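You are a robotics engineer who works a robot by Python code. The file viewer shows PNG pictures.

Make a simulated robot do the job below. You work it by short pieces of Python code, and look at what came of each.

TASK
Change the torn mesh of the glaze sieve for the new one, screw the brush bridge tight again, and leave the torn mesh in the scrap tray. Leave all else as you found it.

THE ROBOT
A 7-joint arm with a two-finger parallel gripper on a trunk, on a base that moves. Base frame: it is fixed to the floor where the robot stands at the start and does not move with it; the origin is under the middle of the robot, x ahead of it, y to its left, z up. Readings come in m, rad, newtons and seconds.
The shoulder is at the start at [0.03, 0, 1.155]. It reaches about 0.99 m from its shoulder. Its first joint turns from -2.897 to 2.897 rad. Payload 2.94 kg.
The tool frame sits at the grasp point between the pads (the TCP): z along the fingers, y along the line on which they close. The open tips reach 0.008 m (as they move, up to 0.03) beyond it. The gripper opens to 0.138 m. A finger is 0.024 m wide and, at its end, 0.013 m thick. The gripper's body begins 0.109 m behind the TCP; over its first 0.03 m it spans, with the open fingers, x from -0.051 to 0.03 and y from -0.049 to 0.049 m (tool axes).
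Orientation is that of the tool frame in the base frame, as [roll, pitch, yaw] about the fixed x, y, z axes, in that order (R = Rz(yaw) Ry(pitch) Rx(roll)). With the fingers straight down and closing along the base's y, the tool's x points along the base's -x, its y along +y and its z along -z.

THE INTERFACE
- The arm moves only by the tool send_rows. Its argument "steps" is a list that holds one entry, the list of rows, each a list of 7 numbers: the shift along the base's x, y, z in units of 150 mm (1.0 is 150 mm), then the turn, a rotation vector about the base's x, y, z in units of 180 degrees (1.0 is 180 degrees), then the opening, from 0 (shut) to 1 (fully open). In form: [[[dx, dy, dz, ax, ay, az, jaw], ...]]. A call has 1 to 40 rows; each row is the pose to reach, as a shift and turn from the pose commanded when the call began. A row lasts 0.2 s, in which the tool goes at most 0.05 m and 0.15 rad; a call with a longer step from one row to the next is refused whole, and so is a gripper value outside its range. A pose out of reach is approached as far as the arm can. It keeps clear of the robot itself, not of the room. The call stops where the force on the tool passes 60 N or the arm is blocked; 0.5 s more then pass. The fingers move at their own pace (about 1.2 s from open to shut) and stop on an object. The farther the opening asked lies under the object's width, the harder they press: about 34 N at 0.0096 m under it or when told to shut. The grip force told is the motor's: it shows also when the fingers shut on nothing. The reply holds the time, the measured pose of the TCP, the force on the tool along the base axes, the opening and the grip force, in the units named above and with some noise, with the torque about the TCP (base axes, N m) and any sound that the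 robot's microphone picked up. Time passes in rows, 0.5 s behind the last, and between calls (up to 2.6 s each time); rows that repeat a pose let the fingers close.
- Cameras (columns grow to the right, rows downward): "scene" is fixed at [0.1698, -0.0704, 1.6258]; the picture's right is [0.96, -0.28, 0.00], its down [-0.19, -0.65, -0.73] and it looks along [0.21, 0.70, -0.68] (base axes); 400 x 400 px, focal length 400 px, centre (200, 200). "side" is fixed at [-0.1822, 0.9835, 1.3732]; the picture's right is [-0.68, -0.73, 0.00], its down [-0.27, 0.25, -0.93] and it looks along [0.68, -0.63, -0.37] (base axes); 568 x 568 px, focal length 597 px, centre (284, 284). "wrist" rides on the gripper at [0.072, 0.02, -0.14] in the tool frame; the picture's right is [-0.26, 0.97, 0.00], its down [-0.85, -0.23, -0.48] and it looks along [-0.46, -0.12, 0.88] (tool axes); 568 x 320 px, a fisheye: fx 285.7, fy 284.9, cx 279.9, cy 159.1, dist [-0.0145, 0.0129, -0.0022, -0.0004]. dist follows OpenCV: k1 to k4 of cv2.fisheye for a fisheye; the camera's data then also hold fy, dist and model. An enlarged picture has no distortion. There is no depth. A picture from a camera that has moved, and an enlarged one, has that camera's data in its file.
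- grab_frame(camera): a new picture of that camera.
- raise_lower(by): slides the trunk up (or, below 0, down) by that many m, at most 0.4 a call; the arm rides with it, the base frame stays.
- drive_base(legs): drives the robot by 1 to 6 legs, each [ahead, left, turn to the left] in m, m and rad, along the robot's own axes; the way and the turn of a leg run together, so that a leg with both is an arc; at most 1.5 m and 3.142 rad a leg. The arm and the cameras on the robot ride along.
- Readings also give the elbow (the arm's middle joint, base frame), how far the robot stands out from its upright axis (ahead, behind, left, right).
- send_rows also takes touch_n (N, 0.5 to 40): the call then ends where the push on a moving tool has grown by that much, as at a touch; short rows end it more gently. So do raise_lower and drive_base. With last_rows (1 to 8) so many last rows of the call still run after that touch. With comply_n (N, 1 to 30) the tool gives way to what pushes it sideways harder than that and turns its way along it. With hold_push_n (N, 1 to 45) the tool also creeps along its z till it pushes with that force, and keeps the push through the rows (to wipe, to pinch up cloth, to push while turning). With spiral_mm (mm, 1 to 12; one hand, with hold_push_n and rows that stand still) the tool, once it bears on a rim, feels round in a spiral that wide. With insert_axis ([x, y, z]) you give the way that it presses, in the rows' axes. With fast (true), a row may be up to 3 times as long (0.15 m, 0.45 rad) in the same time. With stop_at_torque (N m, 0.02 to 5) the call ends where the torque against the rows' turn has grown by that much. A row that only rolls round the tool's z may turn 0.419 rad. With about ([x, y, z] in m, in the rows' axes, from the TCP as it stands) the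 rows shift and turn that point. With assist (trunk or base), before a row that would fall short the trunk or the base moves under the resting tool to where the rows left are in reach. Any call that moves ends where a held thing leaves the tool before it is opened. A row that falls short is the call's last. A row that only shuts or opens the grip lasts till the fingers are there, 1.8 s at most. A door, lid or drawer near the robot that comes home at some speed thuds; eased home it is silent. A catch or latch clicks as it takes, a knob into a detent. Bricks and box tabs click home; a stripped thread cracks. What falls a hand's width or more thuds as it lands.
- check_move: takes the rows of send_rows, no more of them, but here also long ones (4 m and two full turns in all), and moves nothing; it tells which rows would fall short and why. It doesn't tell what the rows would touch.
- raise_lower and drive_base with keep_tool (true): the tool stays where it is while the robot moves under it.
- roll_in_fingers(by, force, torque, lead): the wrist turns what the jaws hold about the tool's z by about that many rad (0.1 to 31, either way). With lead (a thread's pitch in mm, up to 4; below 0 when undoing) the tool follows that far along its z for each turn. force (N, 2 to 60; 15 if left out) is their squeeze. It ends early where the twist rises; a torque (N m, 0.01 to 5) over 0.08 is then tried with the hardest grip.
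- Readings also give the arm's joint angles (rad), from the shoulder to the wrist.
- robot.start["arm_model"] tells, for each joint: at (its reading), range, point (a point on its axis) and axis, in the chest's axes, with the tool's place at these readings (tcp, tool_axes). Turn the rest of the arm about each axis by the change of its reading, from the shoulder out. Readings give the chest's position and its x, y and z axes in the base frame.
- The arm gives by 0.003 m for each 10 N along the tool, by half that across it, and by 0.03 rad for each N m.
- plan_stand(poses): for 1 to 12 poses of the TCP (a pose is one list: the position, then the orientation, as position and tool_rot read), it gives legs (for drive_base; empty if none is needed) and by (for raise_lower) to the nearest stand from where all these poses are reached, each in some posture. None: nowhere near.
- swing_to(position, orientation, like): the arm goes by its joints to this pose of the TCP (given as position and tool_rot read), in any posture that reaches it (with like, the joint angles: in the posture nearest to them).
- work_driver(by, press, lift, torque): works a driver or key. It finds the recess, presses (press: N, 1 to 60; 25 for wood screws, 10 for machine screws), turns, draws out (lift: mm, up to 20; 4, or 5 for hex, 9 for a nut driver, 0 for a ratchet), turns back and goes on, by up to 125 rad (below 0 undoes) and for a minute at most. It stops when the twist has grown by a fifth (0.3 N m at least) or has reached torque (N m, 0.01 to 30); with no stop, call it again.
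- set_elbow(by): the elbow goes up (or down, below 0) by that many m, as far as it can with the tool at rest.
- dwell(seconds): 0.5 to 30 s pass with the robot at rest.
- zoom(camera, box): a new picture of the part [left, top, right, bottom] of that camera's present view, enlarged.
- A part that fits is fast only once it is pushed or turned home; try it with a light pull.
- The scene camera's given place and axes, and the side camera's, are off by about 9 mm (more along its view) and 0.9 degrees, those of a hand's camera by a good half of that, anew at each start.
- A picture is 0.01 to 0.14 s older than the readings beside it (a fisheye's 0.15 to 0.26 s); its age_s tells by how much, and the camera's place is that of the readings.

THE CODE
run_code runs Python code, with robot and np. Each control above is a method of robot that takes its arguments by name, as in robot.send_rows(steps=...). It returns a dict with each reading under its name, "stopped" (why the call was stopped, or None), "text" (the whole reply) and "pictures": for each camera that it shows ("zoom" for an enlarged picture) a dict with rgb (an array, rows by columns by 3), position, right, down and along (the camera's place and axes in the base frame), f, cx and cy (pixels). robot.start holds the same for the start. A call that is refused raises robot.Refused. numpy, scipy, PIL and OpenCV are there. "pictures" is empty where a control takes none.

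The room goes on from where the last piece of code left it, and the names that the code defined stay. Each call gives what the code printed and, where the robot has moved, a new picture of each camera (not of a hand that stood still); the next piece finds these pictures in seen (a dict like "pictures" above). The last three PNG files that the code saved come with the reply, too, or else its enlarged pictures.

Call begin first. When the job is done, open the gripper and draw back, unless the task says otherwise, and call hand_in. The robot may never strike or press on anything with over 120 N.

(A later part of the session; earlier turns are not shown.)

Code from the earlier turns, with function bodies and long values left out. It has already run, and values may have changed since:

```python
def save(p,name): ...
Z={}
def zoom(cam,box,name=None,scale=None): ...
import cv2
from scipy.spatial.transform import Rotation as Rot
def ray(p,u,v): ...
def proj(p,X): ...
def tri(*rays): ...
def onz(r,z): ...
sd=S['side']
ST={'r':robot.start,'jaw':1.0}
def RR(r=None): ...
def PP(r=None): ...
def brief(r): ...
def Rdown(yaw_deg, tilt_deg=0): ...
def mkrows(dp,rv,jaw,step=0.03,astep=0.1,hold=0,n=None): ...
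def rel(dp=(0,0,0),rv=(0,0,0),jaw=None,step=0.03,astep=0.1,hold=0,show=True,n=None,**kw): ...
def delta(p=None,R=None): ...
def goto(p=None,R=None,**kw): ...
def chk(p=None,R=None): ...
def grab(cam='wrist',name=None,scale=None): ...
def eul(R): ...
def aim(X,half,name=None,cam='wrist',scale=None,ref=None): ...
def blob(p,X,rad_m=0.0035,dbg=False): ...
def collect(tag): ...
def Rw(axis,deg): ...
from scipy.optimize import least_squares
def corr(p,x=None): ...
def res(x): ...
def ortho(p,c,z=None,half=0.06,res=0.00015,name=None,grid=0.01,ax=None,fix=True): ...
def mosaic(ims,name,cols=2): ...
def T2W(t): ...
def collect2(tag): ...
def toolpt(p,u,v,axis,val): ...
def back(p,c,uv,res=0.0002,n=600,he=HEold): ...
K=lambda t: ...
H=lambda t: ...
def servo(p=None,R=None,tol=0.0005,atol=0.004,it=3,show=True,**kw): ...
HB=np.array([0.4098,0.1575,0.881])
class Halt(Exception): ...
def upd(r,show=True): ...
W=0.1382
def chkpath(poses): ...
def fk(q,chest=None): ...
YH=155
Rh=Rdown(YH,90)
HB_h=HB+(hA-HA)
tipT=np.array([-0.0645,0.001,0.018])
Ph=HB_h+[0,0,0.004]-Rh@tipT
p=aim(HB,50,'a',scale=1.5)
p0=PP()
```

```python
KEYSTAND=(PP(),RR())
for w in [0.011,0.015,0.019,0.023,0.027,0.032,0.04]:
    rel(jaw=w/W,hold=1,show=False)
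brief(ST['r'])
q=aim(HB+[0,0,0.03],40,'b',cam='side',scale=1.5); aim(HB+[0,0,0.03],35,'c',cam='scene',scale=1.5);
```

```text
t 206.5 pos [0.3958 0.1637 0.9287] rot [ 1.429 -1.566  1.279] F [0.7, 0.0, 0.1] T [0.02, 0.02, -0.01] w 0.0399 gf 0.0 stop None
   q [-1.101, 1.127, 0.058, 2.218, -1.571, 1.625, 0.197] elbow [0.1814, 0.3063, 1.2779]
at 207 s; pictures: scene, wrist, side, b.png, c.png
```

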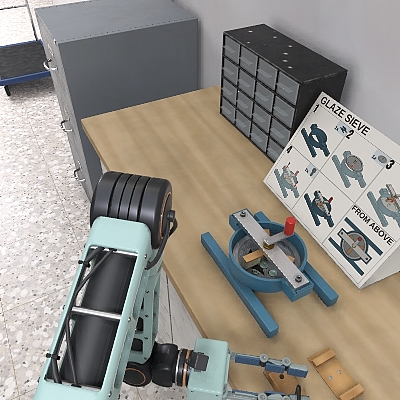

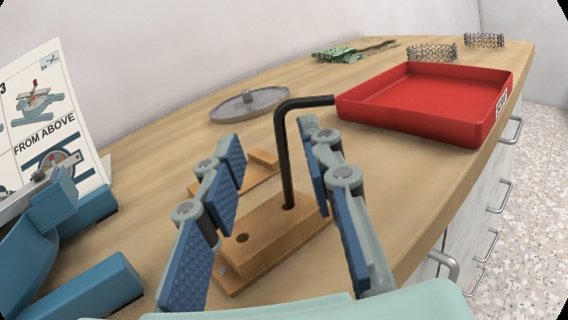

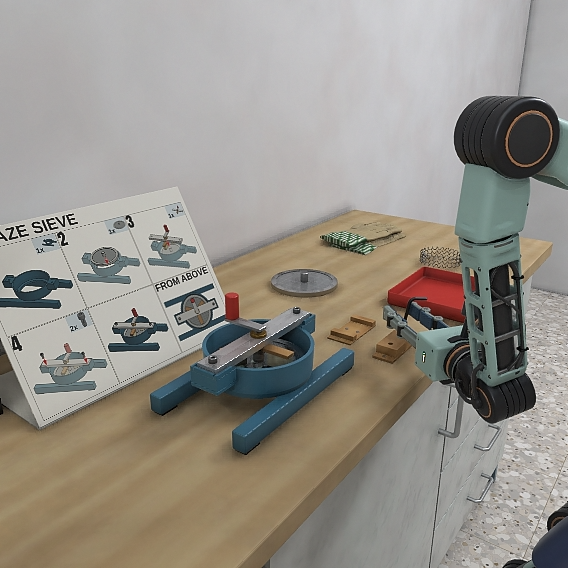

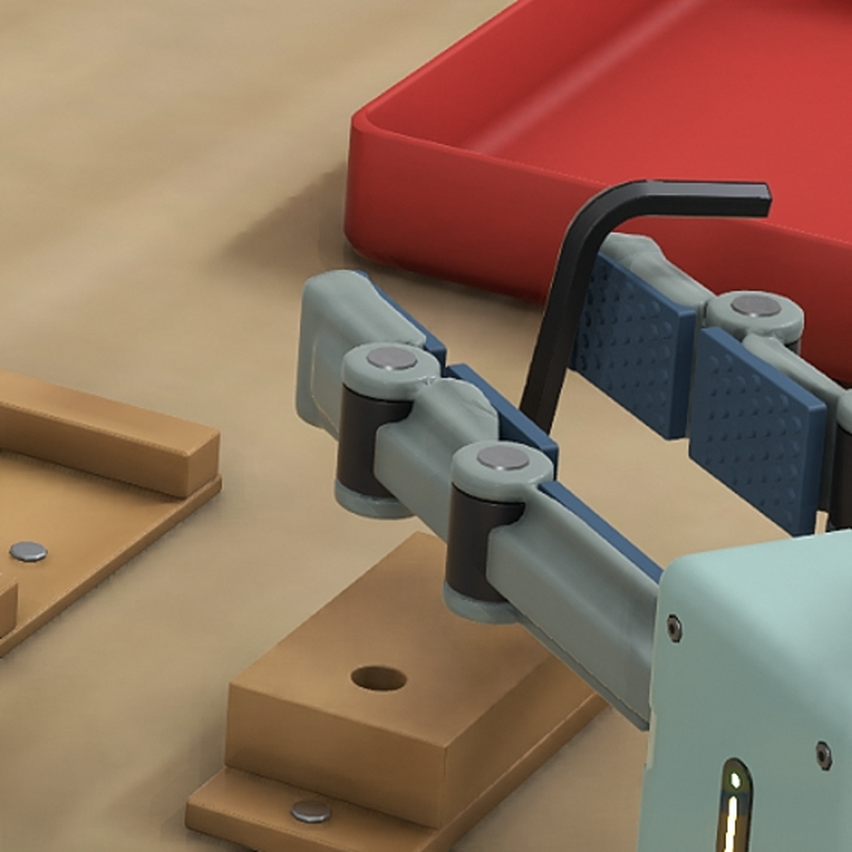

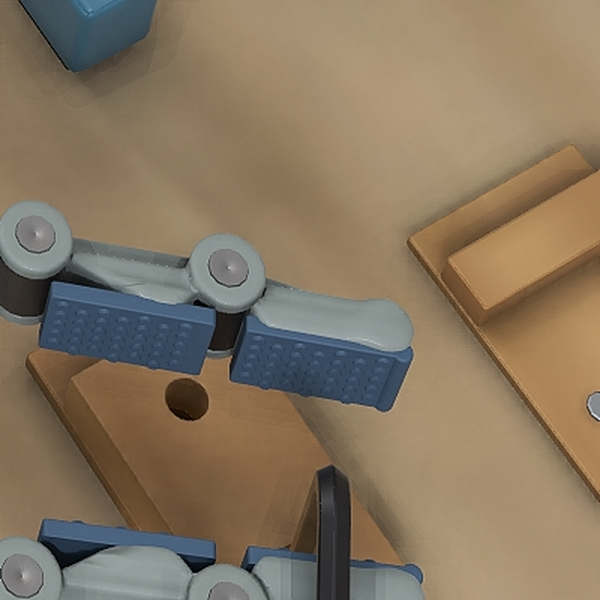

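```python
rel([0,0,-0.002],jaw=0.05/W,hold=1,show=False)
Z['ks0']=aim(HB+[0,0,0.04],80)
rel(-0.04*RR()[:,2],step=0.01,show=False)
rel([0,0,0.09],step=0.02,show=False)
goto([0.41,0.16,1.04],Rdown(YH,45),show=False)
goto([0.41,0.16,1.03],Rdown(YH,10),jaw=0.5,hold=3)
Z['ks1']=aim(HB+[0,0,0.04],80)
q=aim(HB+[0,0,0.04],40,'ks_s',cam='side',scale=1.5)
mosaic([Z['ks0']['rgb'],Z['ks1']['rgb']],'a')
```

```text
t 214.1 pos [0.41   0.1583 1.0298] rot [ 3.14  -0.175 -0.436] F [-0.2, 0.1, 0.7] T [-0.03, 0.0, 0.02] w 0.0694 gf 0.2 stop None
   q [-0.305, 0.178, 0.197, 2.115, -0.255, 0.766, -2.032] elbow [0.1208, 0.0362, 1.501]
at 214 s; pictures: scene, wrist, side, ks_s.png, a.png
```

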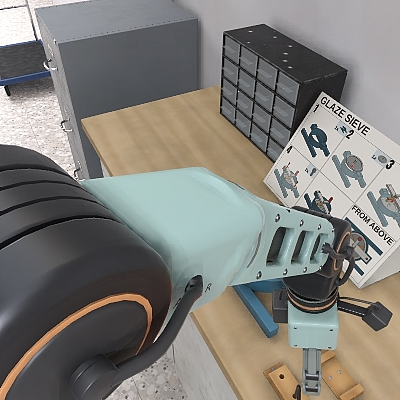

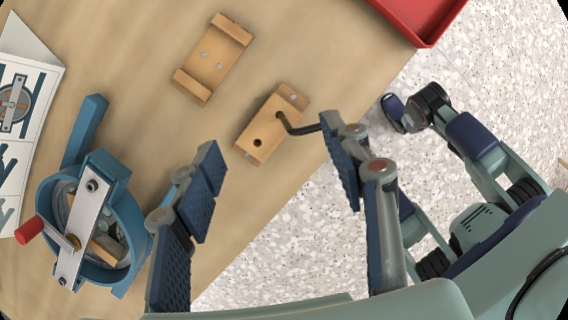

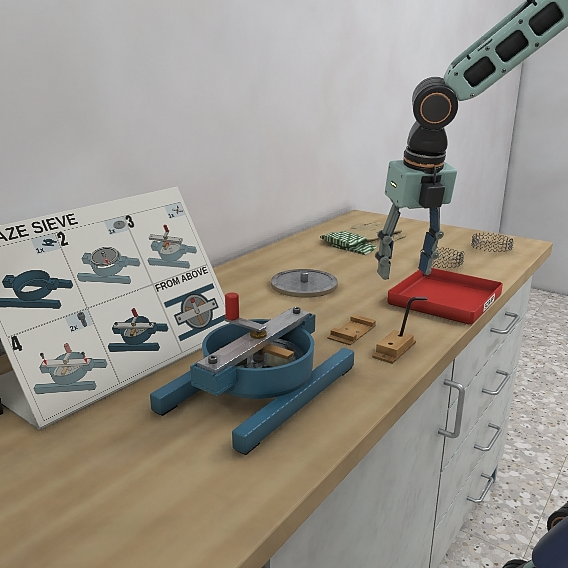

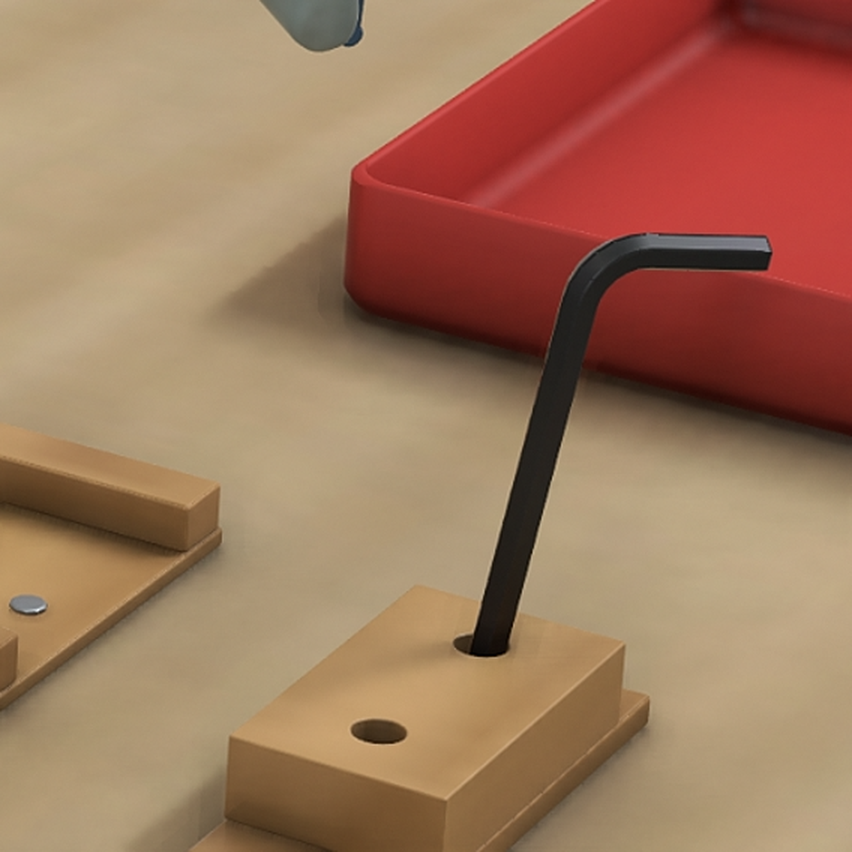

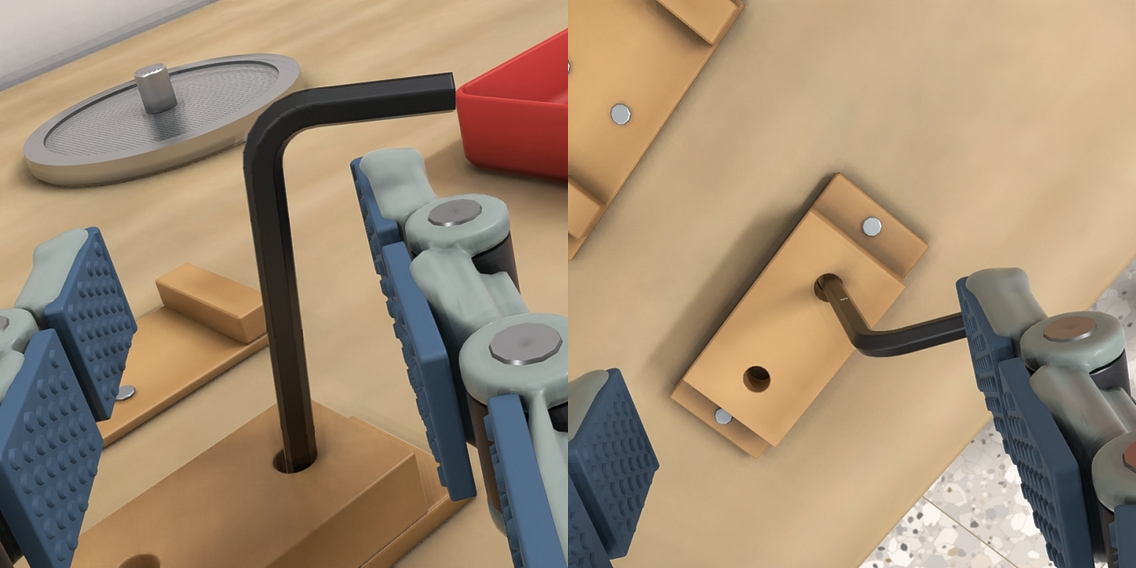

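```python
print(onz(ray(sd,305,282),0.866))
goto([0.41,0.16,1.08],Rdown(60),show=False,astep=0.13)
r=upd(robot.drive_base(legs=[[-0.02,0.12,0.0]])); print(r['text'])
goto([0.42,0.17,1.02],Rdown(10),jaw=0.7,hold=3)
collect2('b0')
```

```text
[0.7386 0.0628 0.866 ]
t 219.1 pos [0.3914 0.2804 1.081 ] rot [-3.138  0.    -2.094] F [-0.7, 0.4, -0.2] T [0.0, 0.02, 0.03] w 0.0693 gf 0.0 stop None
   q [-0.368, 0.171, 0.038, 1.937, -0.009, 1.031, -0.637] elbow [0.1001, 0.154, 1.5034]
time: 219.1
position: [0.3914, 0.2804, 1.081]
tool_rot: [-3.138, 0.0, -2.094]
force: [-0.7, 0.4, -0.2]
ft_torque: [0.0, 0.02, 0.03]
width: 0.0693
grip_force: 0.0
joint angles: [-0.368, 0.171, 0.038, 1.937, -0.009, 1.031, -0.637]
elbow: [0.1001, 0.154, 1.5034]
trunk travel left (down, up): [-0.374, 0.08]
robot x, y, heading: [-0.0163, 0.1246, 0.001]
stands out: [0.466, 0.283, 0.283, 0.283]
chest position: [-0.0205, 0.12, 1.1537]
chest axes: [[1.0, -0.0019, 0.0], [0.0019, 1.0, -0.0002], [0.0, 0.0002, 1.0]]
t 221.5 pos [0.4189 0.171  1.019 ] rot [ 3.137  0.003 -2.964] F [-0.4, -0.2, 0.3] T [0.0, 0.01, 0.03] w 0.0971 gf 0.1 stop None
   q [-0.253, 0.257, -0.15, 2.028, 0.058, 0.859, -0.108] elbow [0.1316, 0.1454, 1.494]
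b0 {'r1': array([0.416 , 0.1359, 0.863 ]), 'r2': array([0.3974, 0.2214, 0.863 ]), 'r3': array([0.5208, 0.1828, 0.863 ])}
at 222 s; pictures: scene, wrist, side, 406_zoom.png, 407_zoom.png, 408_zoom.png
```

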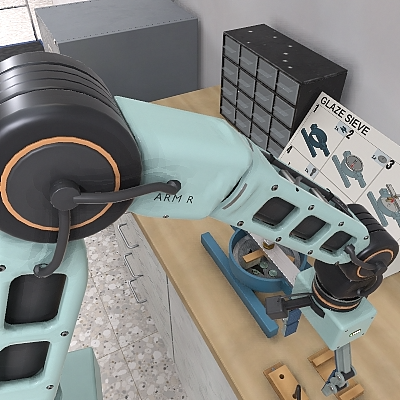

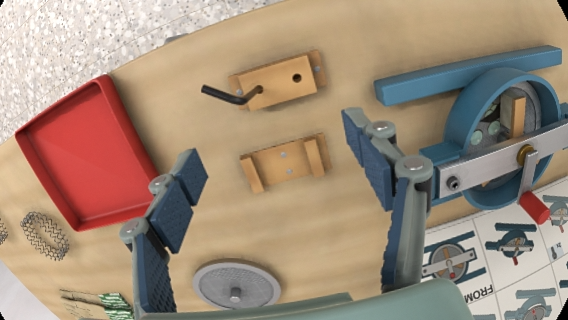

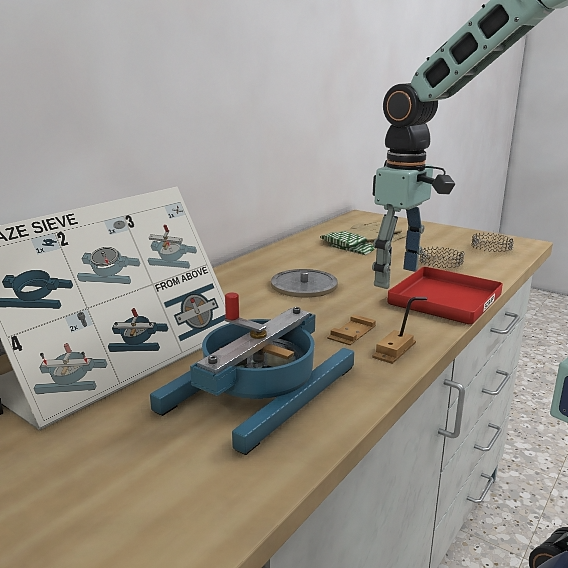

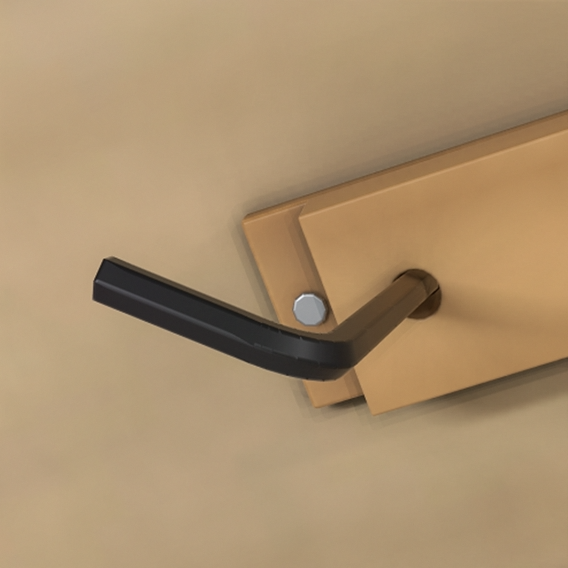

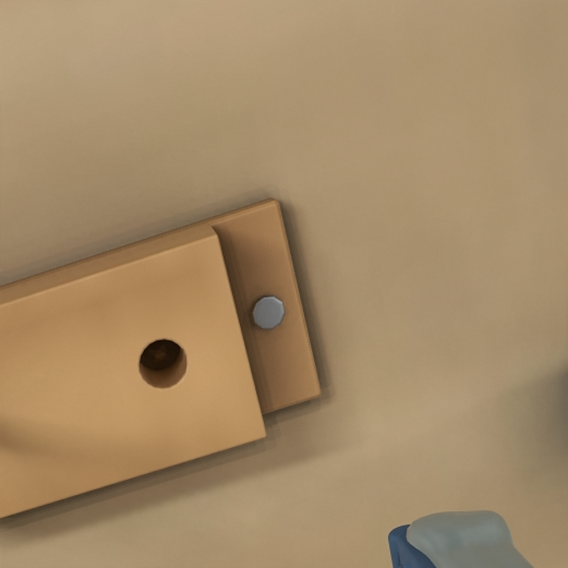

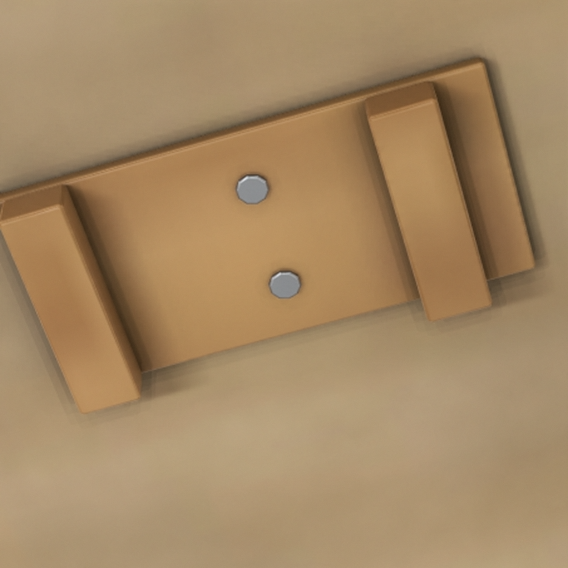

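```python
Z['ks2']=aim(HB+[-0.01,-0.01,0.04],70)
SB=np.array([0.495,0.338,0.957]); SA=np.array([0.453,0.544,0.957])
goto([0.45,0.25,1.06],show=False)
for nm,Sx in [('B',SB),('A',SA)]:
    for yaw in ([10,100,-80] if nm=='B' else [-80,10,100]):
        goto([Sx[0],Sx[1],1.055],Rdown(yaw),hold=3,show=False,astep=0.13)
        Z['s%s%d'%(nm,yaw)]=aim(Sx,50)
mosaic([ortho(Z['s%s%d'%(nm,y)],Sx,half=0.03,res=0.00015) for nm,Sx in [('B',SB),('A',SA)] for y in [10,100,-80]],'a',cols=3)
```

```text
at 242 s; pictures: scene, wrist, side, a.png
```

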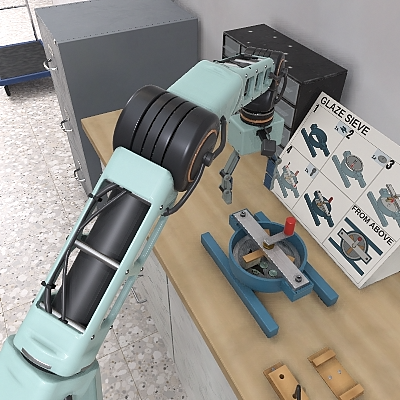

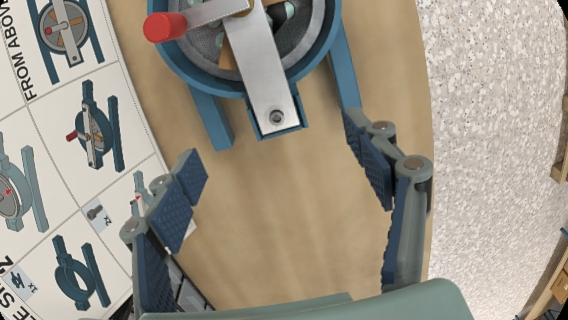

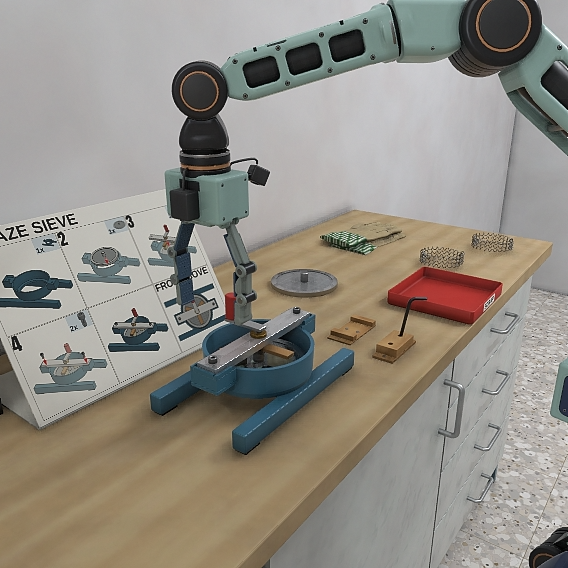

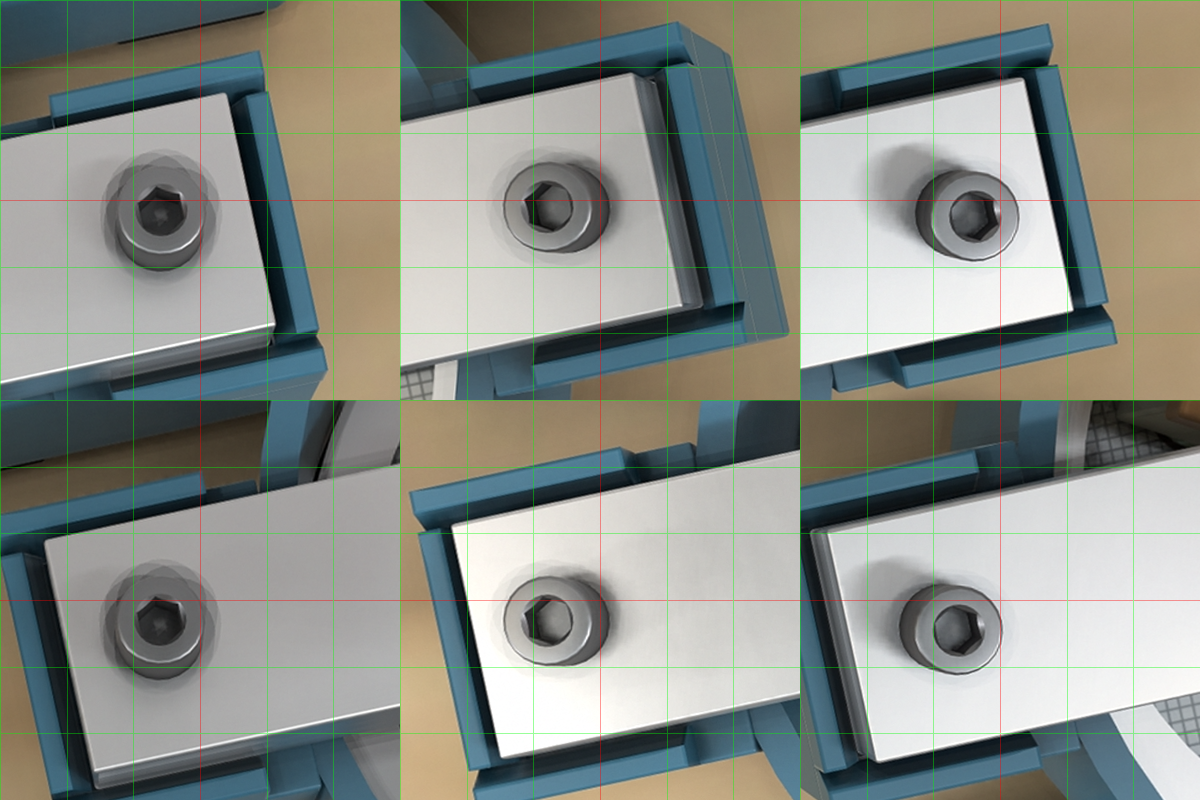

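```python
def back2(p,c,uv,res,n):
    X=np.array(c)+(uv[0]-n/2)*res*np.array([0,-1,0])+(uv[1]-n/2)*res*np.array([-1,0,0])
    o=corr(p)['position']; d=X-o; return o,d/np.linalg.norm(d)
SB1=tri(*[back2(Z['sB%d'%y],SB,uv,0.00015,400) for y,uv in [(10,(160,209)),(100,(148,208)),(-80,(174,215))]])
SA1=tri(*[back2(Z['sA%d'%y],SA,uv,0.00015,400) for y,uv in [(10,(160,220)),(100,(147,221)),(-80,(159,229))]])
print(SB1,SA1,np.linalg.norm(SB1[0]-SA1[0]))
SB=SB1[0];SA=SA1[0]
goto([0.42,0.3,1.07],Rdown(65),show=False)
goto([0.40,0.14,1.02],Rdown(65),hold=3,show=False)
Z['ks3']=aim(HB+[-0.01,-0.01,0.04],70)
goto([0.40,0.14,1.02],Rdown(-25),hold=3,show=False)
Z['ks4']=aim(HB+[-0.01,-0.01,0.04],70)
mosaic([Z['ks%d'%i]['rgb'] for i in [0,2,3,4]],'a')
```

```text
(array([0.4929, 0.3439, 0.9616]), [0.0008220119213159696, 0.0007118592028785944, 0.000496389007941124]) (array([0.4492, 0.5506, 0.9598]), [0.0006155331756617685, 0.0005945534337736009, 0.0005496226246893037]) 0.21135444811819196
at 250 s; pictures: scene, wrist, side, a.png
```

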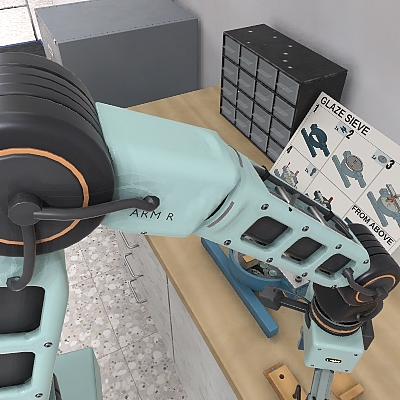

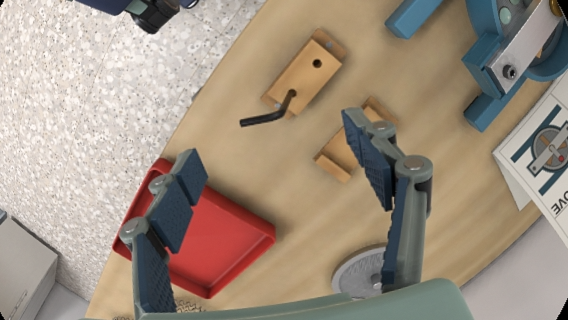

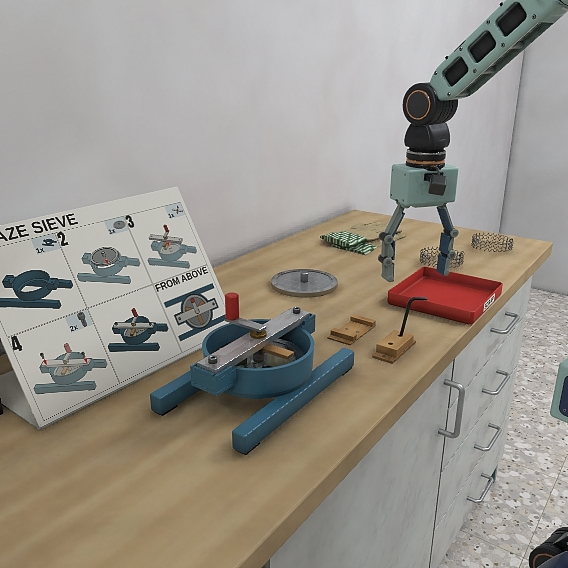

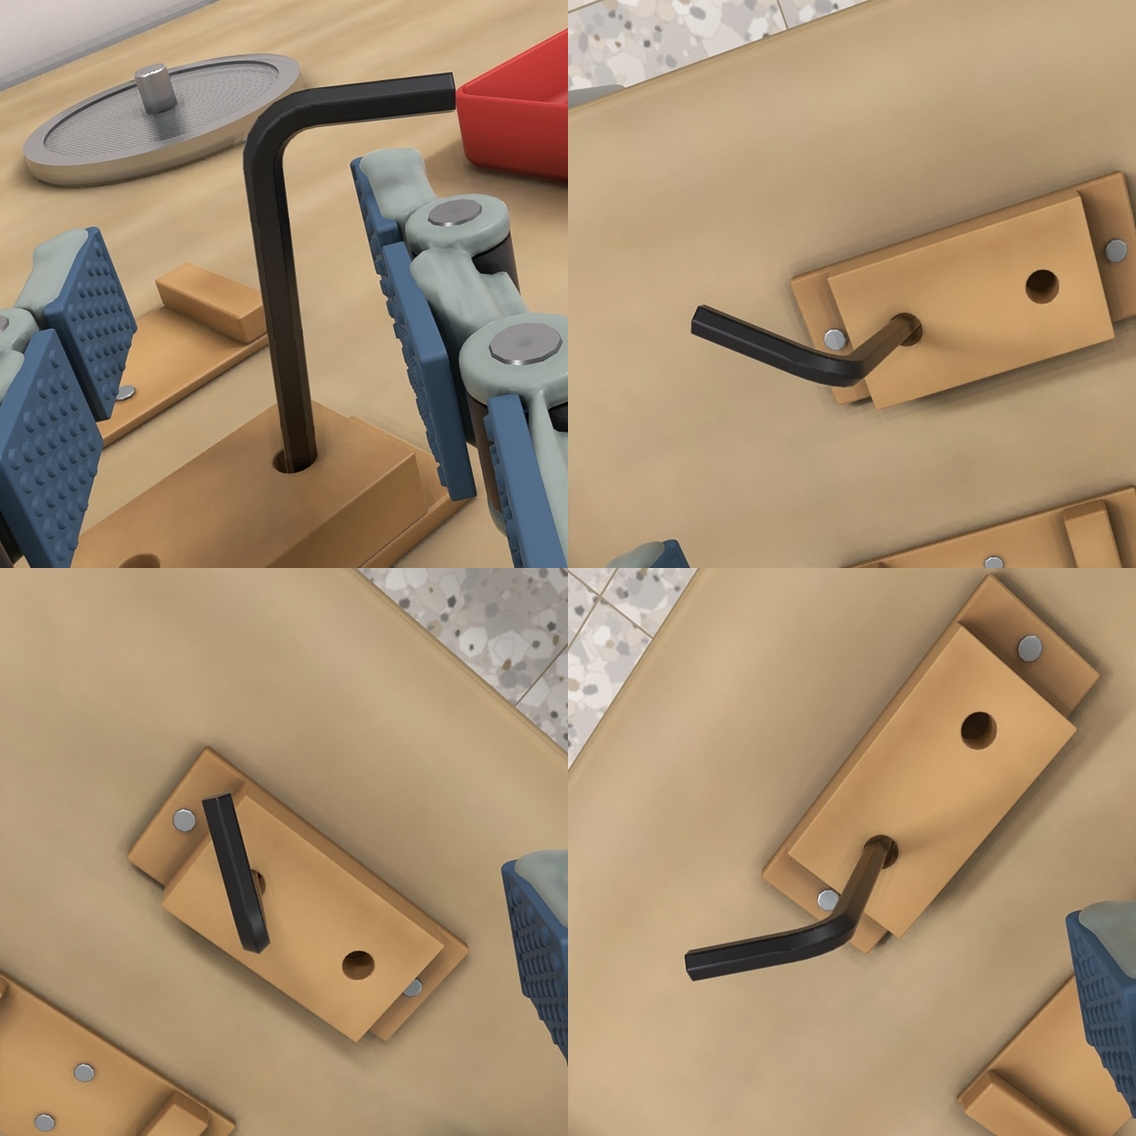

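```python
from scipy import ndimage as ndi
KL,KS,KR=0.0905,0.033,0.009
def keyline(L=None,S=None,r=None,a0=0.0):
    L=L or KL;S=S or KS;r=r or KR
    P=[];T=[]
    for t in np.linspace(a0,L-r,24): P.append([t,0,0]);T.append([1,0,0])
    for th in np.linspace(0,np.pi/2,7)[1:-1]: P.append([L-r+r*np.sin(th),r-r*np.cos(th),0]);T.append([np.cos(th),np.sin(th),0])
    for t in np.linspace(r,S,12): P.append([L,t,0]);T.append([0,1,0])
    return np.array(P,float),np.array(T,float)
def pj(q,X):
    d=X-q['position']; z=d@q['along']
    return np.stack([q['cx']+q['f']*(d@q['right'])/z,q['cy']+q['f']*(d@q['down'])/z],-1)
def keyedges(q,o,Rk,P,T,ends=(False,True)):
    N=np.cross(np.array([0,0,1.]),T); ang=np.arange(6)*np.pi/3
    V=P[:,None]+0.003464*(np.cos(ang)[None,:,None]*N[:,None]+np.sin(ang)[None,:,None]*np.array([0,0,1.]))
    uv=pj(q,V@Rk.T+o); c=pj(q,P@Rk.T+o); t=pj(q,(P+0.001*T)@Rk.T+o)-c; t/=np.linalg.norm(t,axis=1)[:,None]
    n=np.c_[-t[:,1],t[:,0]]; sN=np.einsum('ijk,ik->ij',uv,n); i=np.arange(len(P))
    E=[uv[i,sN.argmax(1)],uv[i,sN.argmin(1)]]
    if ends[1]: k=(uv[-1]@t[-1]).argmax(); E.append(np.repeat(uv[-1,k][None],4,0))
    if ends[0]: k=(uv[0]@t[0]).argmin(); E.append(np.repeat(uv[0,k][None],4,0))
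    return np.vstack(E)
def sdf(p,thr=95):
    g=cv2.GaussianBlur(p['rgb'],(0,0),0.7).astype(float)
    m=(g.max(2)<thr)
    m=cv2.morphologyEx(m.astype(np.uint8),cv2.MORPH_CLOSE,np.ones((5,5),np.uint8))>0
    return np.where(m,-ndi.distance_transform_edt(m)+0.5,ndi.distance_transform_edt(~m)-0.5)
def fitkey(views,o,Rk,a0=0.018,thr=100,shape=False,name='a'):
    D=[sdf(p,thr) for p in views]; Q=[corr(p) for p in views]
    def f(x):
        P,T=keyline(KL,KS+(x[6] if shape else 0),KR+(x[7] if shape else 0),a0); R=Rot.from_rotvec(x[3:6]/0.05).as_matrix()@Rk; out=[]
        for i,(q,d) in enumerate(zip(Q,D)):
            oo=o+x[:3]+x[8+3*i:11+3*i]
            E=keyedges(q,oo,R,P,T); sc_=np.linalg.norm(oo-q['position'])/q['f']*1000
            out.append(ndi.map_coordinates(d,[E[:,1],E[:,0]],order=1,mode='nearest')*sc_)
        return np.r_[np.concatenate(out),x[8:]*1000*0.5,x[6:8]*100]
    x=np.zeros(8+3*len(views))
    for fs in [3,0.3]:
        sol=least_squares(f,x,x_scale=0.001,diff_step=None,loss='soft_l1',f_scale=fs,method='trf',jac='3-point'); x=sol.x
    R=Rot.from_rotvec(x[3:6]/0.05).as_matrix()@Rk; ims=[]
    P,T=keyline(KL,KS+(x[6] if shape else 0),KR+(x[7] if shape else 0),a0)
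    for i,q in enumerate(Q):
        im=q['rgb'].copy()
        for e in keyedges(q,o+x[:3]+x[8+3*i:11+3*i],R,P,T): cv2.circle(im,(int(round(e[0])),int(round(e[1]))),1,(0,255,0),-1)
        ims.append(im)
    mosaic(ims,name); print('rms',np.sqrt(np.mean(sol.fun**2)),'shape',x[6:8],'view offs',x[8:].reshape(-1,3)*1000)
    return o+x[:3],R
E=tri(ray(corr(Z['ks0']),455,91),ray(corr(Z['ks2']),130,319),ray(corr(Z['ks3']),217,230),ray(corr(Z['ks4']),122,399)); print(E)
b=E[0]-HB; b[2]=0; b/=np.linalg.norm(b)
a_=np.cos(0.18)*np.array([0,0,1.])+np.sin(0.18)*b; b_=np.cos(0.18)*b-np.sin(0.18)*np.array([0,0,1.])
Rk0=np.c_[a_,b_,np.cross(a_,b_)]; o0=E[0]-KL*a_-KS*b_; print(o0)
ko,kR=fitkey([Z['ks%d'%i] for i in [0,2,3,4]],o0,Rk0,shape=True); print(ko,kR,np.degrees(np.arccos(kR[2,0])))
```

```text
(array([0.3858, 0.121 , 0.9531]), [0.0009379386231236, 0.0008884409992691877, 0.0010648299563302353, 0.0009300628190838755])
[0.4125 0.1616 0.87  ]
rms 0.4557690677534955 shape [0.     0.0012] view offs [[ 0.3129 -0.1706  3.1968]
 [-0.1136  0.2394 -2.1908]
 [-1.8012  0.3367  2.332 ]
 [ 0.5259 -0.4315 -3.8801]]
[0.4143 0.1566 0.865 ] [[-0.1413 -0.4327  0.8904]
 [-0.0801 -0.8915 -0.4459]
 [ 0.9867 -0.1343  0.0913]] 9.348417115778524
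at 250 s; pictures: a.png
```

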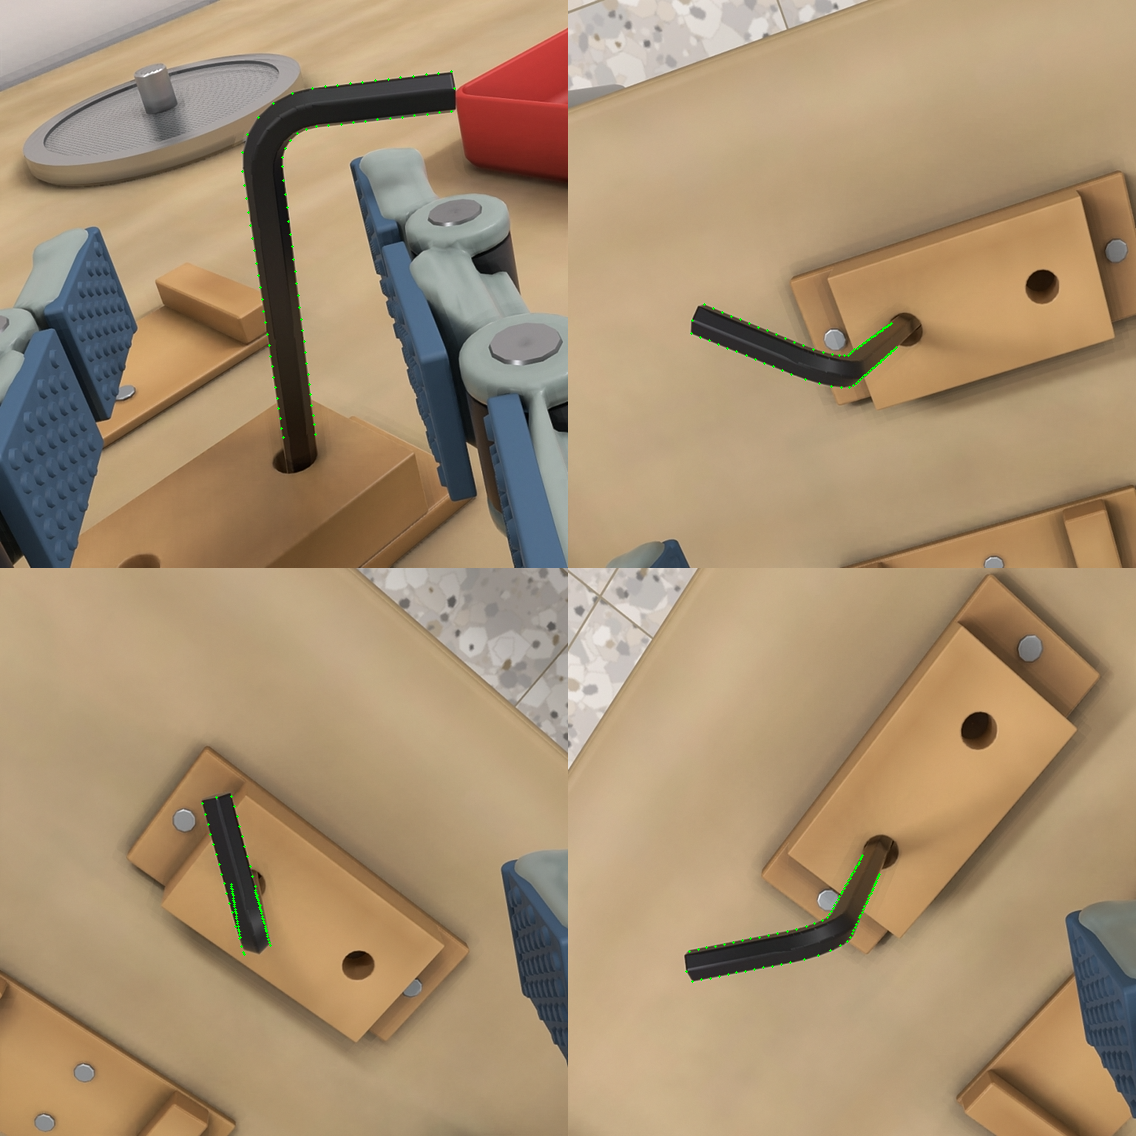

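```python
import inspect
def fitkey(views,o,Rk,a0=0.018,thr=120,shape=False,name='a',pw=3.0,tip=None):
    D=[sdf(p,thr) for p in views]; Q=[corr(p) for p in views]
    def f(x):
        P,T=keyline(KL,KS+(x[6] if shape else 0),KR+(x[7] if shape else 0),a0); R=Rot.from_rotvec(x[3:6]/0.05).as_matrix()@Rk; out=[]
        for i,(q,d) in enumerate(zip(Q,D)):
            oo=o+x[:3]+x[8+3*i:11+3*i]
            E=keyedges(q,oo,R,P,T); sc_=np.linalg.norm(oo-q['position'])/q['f']*1000
            e=ndi.map_coordinates(d,[E[:,1],E[:,0]],order=1,mode='nearest')*sc_
            out.append(np.sign(e)*np.sqrt(2*0.09*(np.sqrt(1+e*e/0.09)-1)))
        return np.r_[np.concatenate(out),x[8:]*1000*pw*0.1,x[6:8]*100,(o+x[:3]-tip)*500 if tip is not None else []]
    x=np.zeros(8+3*len(views))
    def jac(x):
        J=[]
        for i in range(len(x)):
            e=np.zeros(len(x));e[i]=5e-5; J.append((f(x+e)-f(x-e))/1e-4)
        return np.array(J).T
    sol=least_squares(f,x,jac=jac,x_scale=0.001,max_nfev=60); x=sol.x
    R=Rot.from_rotvec(x[3:6]/0.05).as_matrix()@Rk; ims=[]
    P,T=keyline(KL,KS+(x[6] if shape else 0),KR+(x[7] if shape else 0),a0)
    for i,q in enumerate(Q):
        im=q['rgb'].copy()
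        for e in keyedges(q,o+x[:3]+x[8+3*i:11+3*i],R,P,T): cv2.circle(im,(int(round(e[0])),int(round(e[1]))),1,(0,255,0),-1)
        ims.append(im)
    mosaic(ims,name); print('rms',np.sqrt(np.mean(sol.fun**2)),'shape',x[6:8],'view offs',x[8:].reshape(-1,3)*1000)
    return o+x[:3],R
ko,kR=fitkey([Z['ks%d'%i] for i in [0,2,3,4]],o0,Rk0,shape=True,pw=6); print(ko,kR,np.degrees(np.arccos(kR[2,0])))
```

```text
rms 0.34597849044010387 shape [-0.001   0.0014] view offs [[-0.6094 -0.3283  0.2495]
 [-0.0355 -0.0979 -0.3463]
 [ 0.3177  0.3909  0.7287]
 [ 0.3278  0.0358 -0.6316]]
[0.4123 0.158  0.8689] [[-0.1384 -0.4377  0.8884]
 [-0.084  -0.8886 -0.4509]
 [ 0.9868 -0.137   0.0862]] 9.315813098591962
at 250 s; pictures: a.png
```

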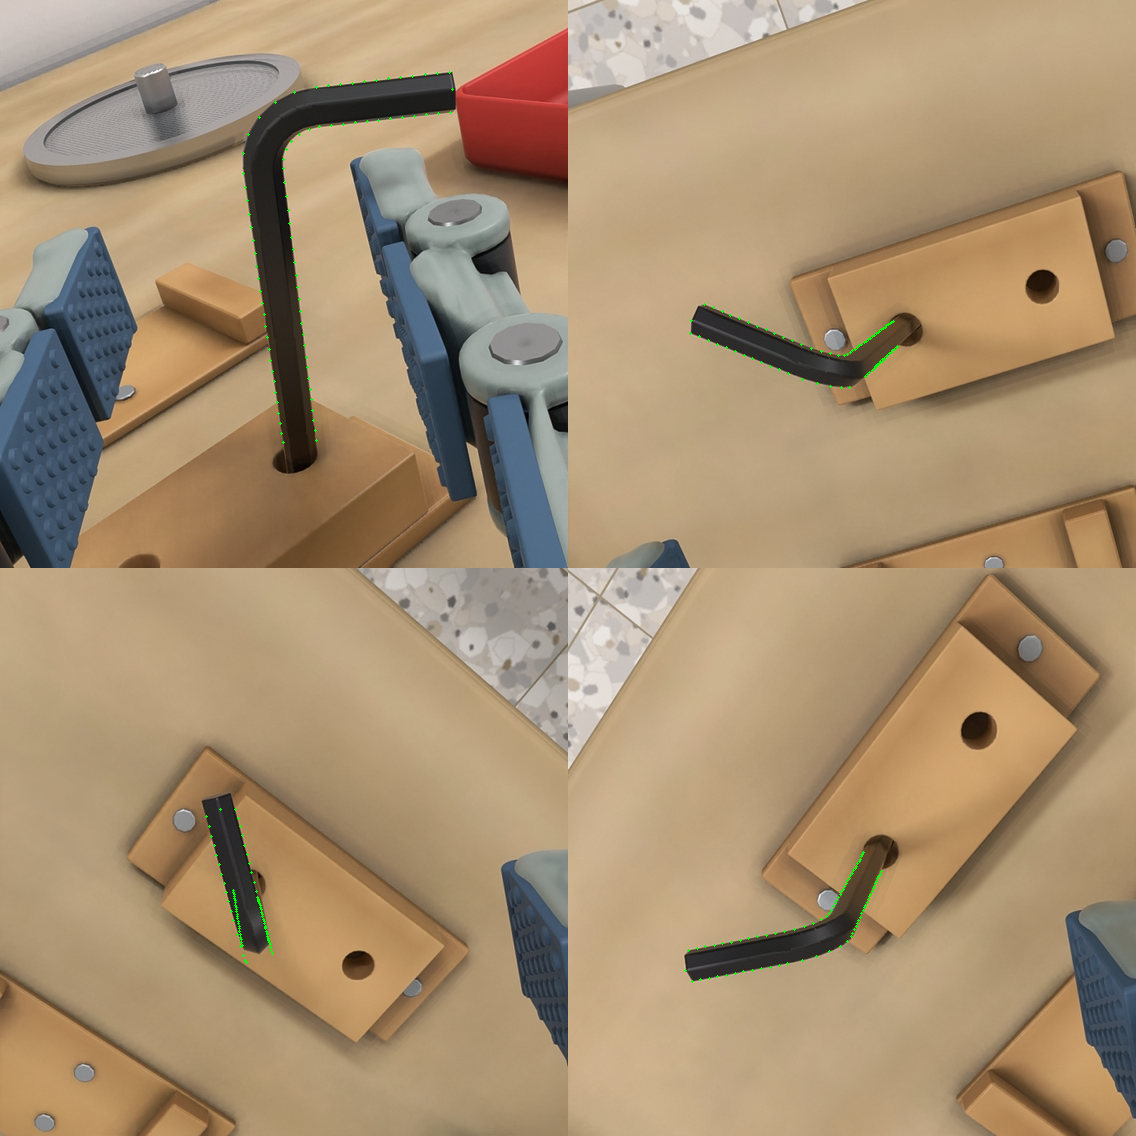

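```python
KS=0.032;KR=0.0104
Rk=np.c_[kR[:,1],np.cross(-kR[:,0],kR[:,1]),-kR[:,0]]
corner=ko+KL*kR[:,0]
Pk=corner-0.008*Rk[:,2]-0.001*Rk[:,1]
goto(Pk-0.05*Rk[:,2],Rk,jaw=0.022/W,hold=2,show=False)
servo(Pk-0.03*Rk[:,2],Rk)
p=aim(corner-0.02*kR[:,0],60,'kg0')
o1,R1=fitkey([Z['kg0']],ko,kR,pw=30,name='a'); print(o1-ko,RR().T@(o1+KL*R1[:,0]-PP()),RR().T@R1)
aim(corner,40,'b',cam='side',scale=1.5);
```

```text
t 256.2 pos [0.3962 0.147  0.9942] rot [-3.055  0.138 -2.028] F [0.4, -0.4, -0.3] T [0.01, -0.05, -0.01] w 0.0221 gf 0.1 stop None
   q [0.021, 0.159, 0.037, 2.262, 0.14, 0.585, -1.206] elbow [0.1034, 0.1176, 1.5039]
   err mm [-0.7853 -0.2531  1.5712] deg [-0.0406 -0.0127 -0.0329]
rms 0.7755124726639582 shape [ 0. -0.] view offs [[0. 0. 0.]]
[-0.001   0.0002  0.0016] [0.0034 0.0021 0.0347] [[ 0.0318  0.9994 -0.0095]
 [-0.0015 -0.0095 -1.    ]
 [-0.9995  0.0318  0.0012]]
at 256 s; pictures: scene, wrist, side, kg0.png, a.png, b.png
```

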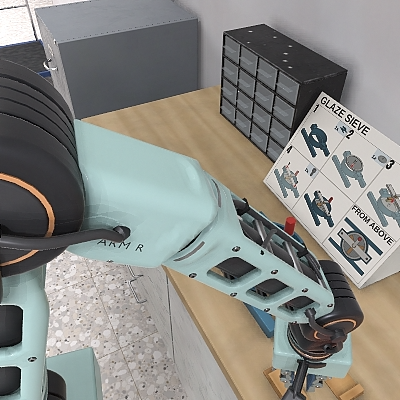

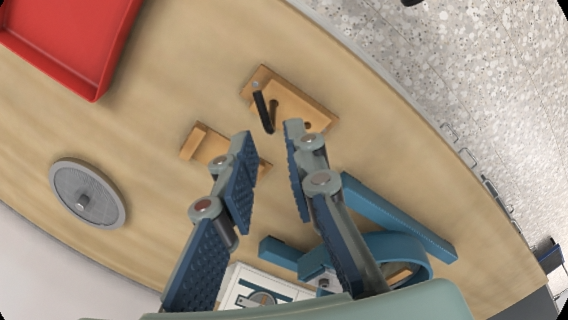

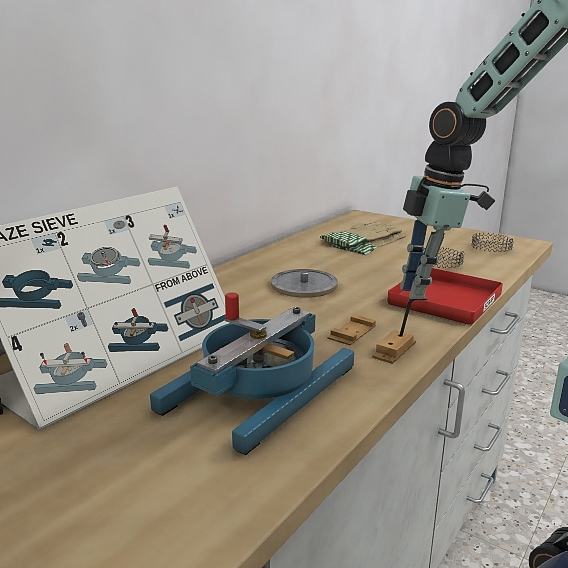

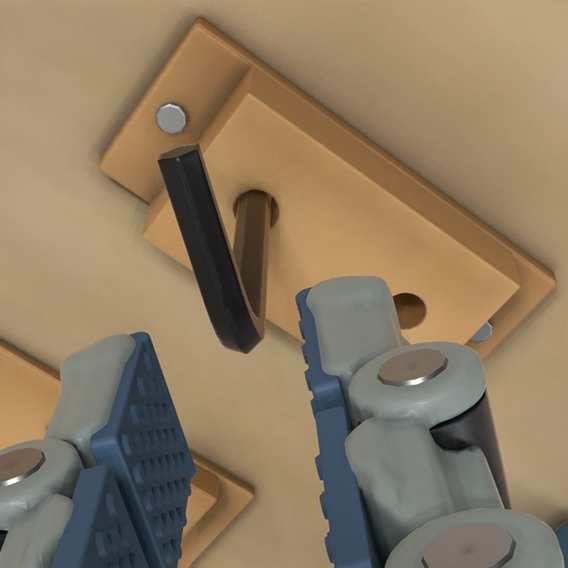

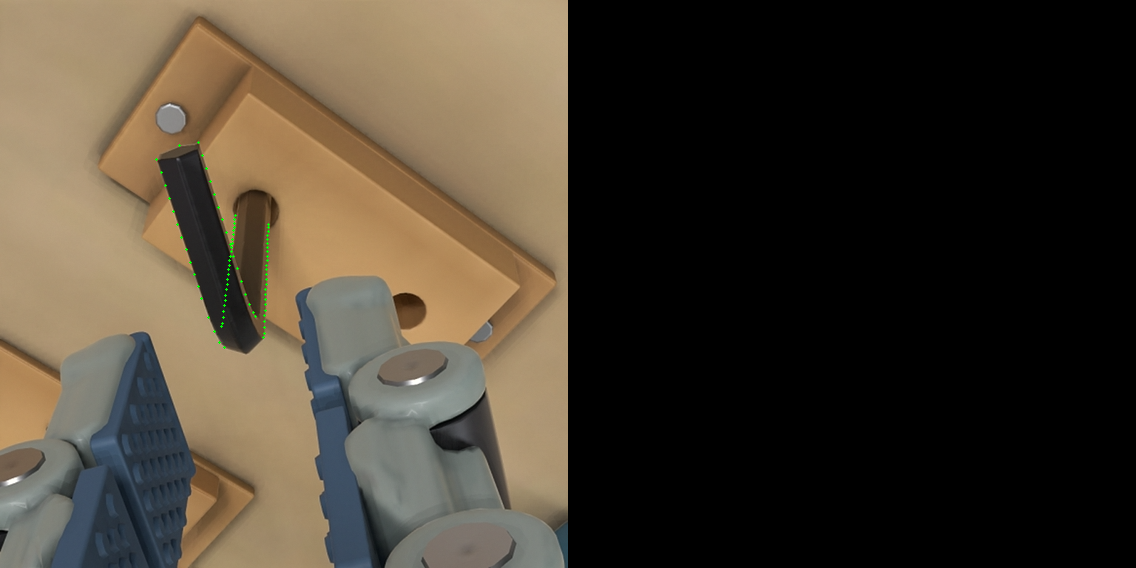

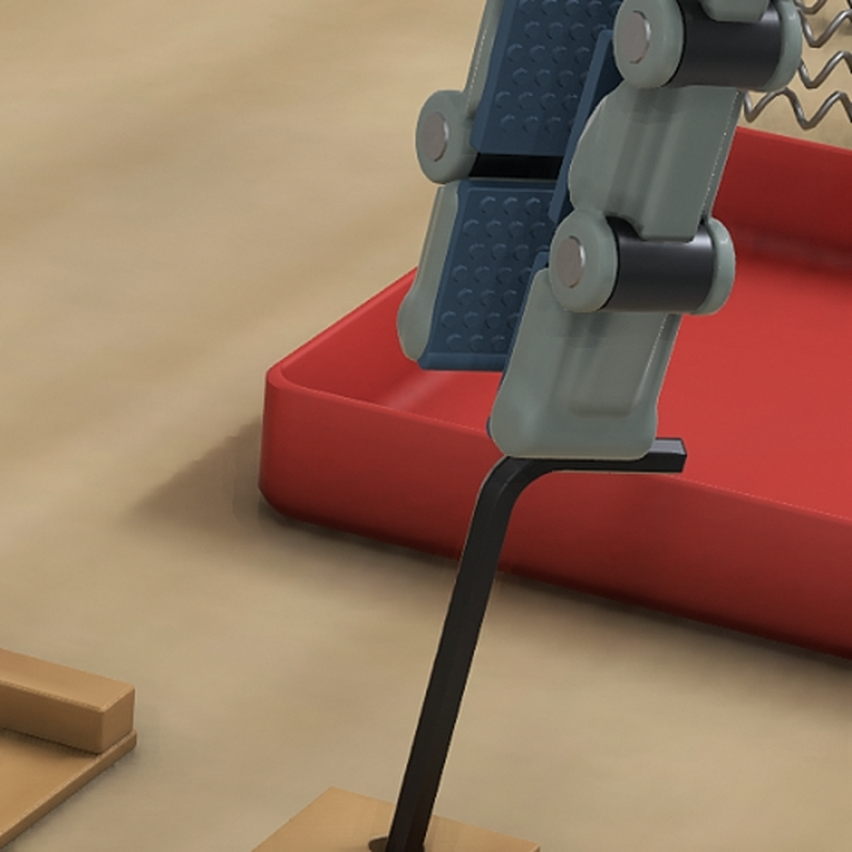

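```python
dp,rv=delta(Pk+0.001*Rk[:,1]+0.0005*Rk[:,0],Rk); rel(dp,rv,step=0.005,hold=2)
servo(Pk+0.001*Rk[:,1]+0.0005*Rk[:,0],Rk,tol=0.0008,it=2)
rel(jaw=0.010/W,hold=2,show=False)
rel(jaw=0,hold=4)
p=aim(corner-0.03*kR[:,0],60,'kg1')
aim(corner-[0,0,0.02],40,'b',cam='side',scale=1.5);
```

```text
t 257.9 pos [0.3967 0.1486 0.9666] rot [-3.055  0.138 -2.028] F [-1.2, -0.3, 0.0] T [-0.01, 0.01, 0.0] w 0.0221 gf 0.1 stop None
   q [0.021, 0.223, 0.044, 2.281, 0.15, 0.501, -1.216] elbow [0.1241, 0.1205, 1.4975]
t 258.6 pos [0.3986 0.1497 0.9664] rot [-3.055  0.138 -2.028] F [0.3, -0.2, 0.3] T [0.03, 0.01, 0.02] w 0.0221 gf 0.0 stop None
   q [0.019, 0.23, 0.044, 2.276, 0.15, 0.499, -1.211] elbow [0.1245, 0.119, 1.4941]
   err mm [-0.1415 -0.4261 -0.3878] deg [-0.0406 -0.0127 -0.0329]
t 261.2 pos [0.3985 0.1498 0.9664] rot [-3.057  0.138 -2.028] F [1.2, 0.3, 0.6] T [-0.03, 0.05, 0.02] w 0.0059 gf 33.4 stop None
   q [0.019, 0.23, 0.044, 2.276, 0.15, 0.501, -1.213] elbow [0.1245, 0.119, 1.4941]
at 261 s; pictures: scene, wrist, side, kg1.png, b.png
```

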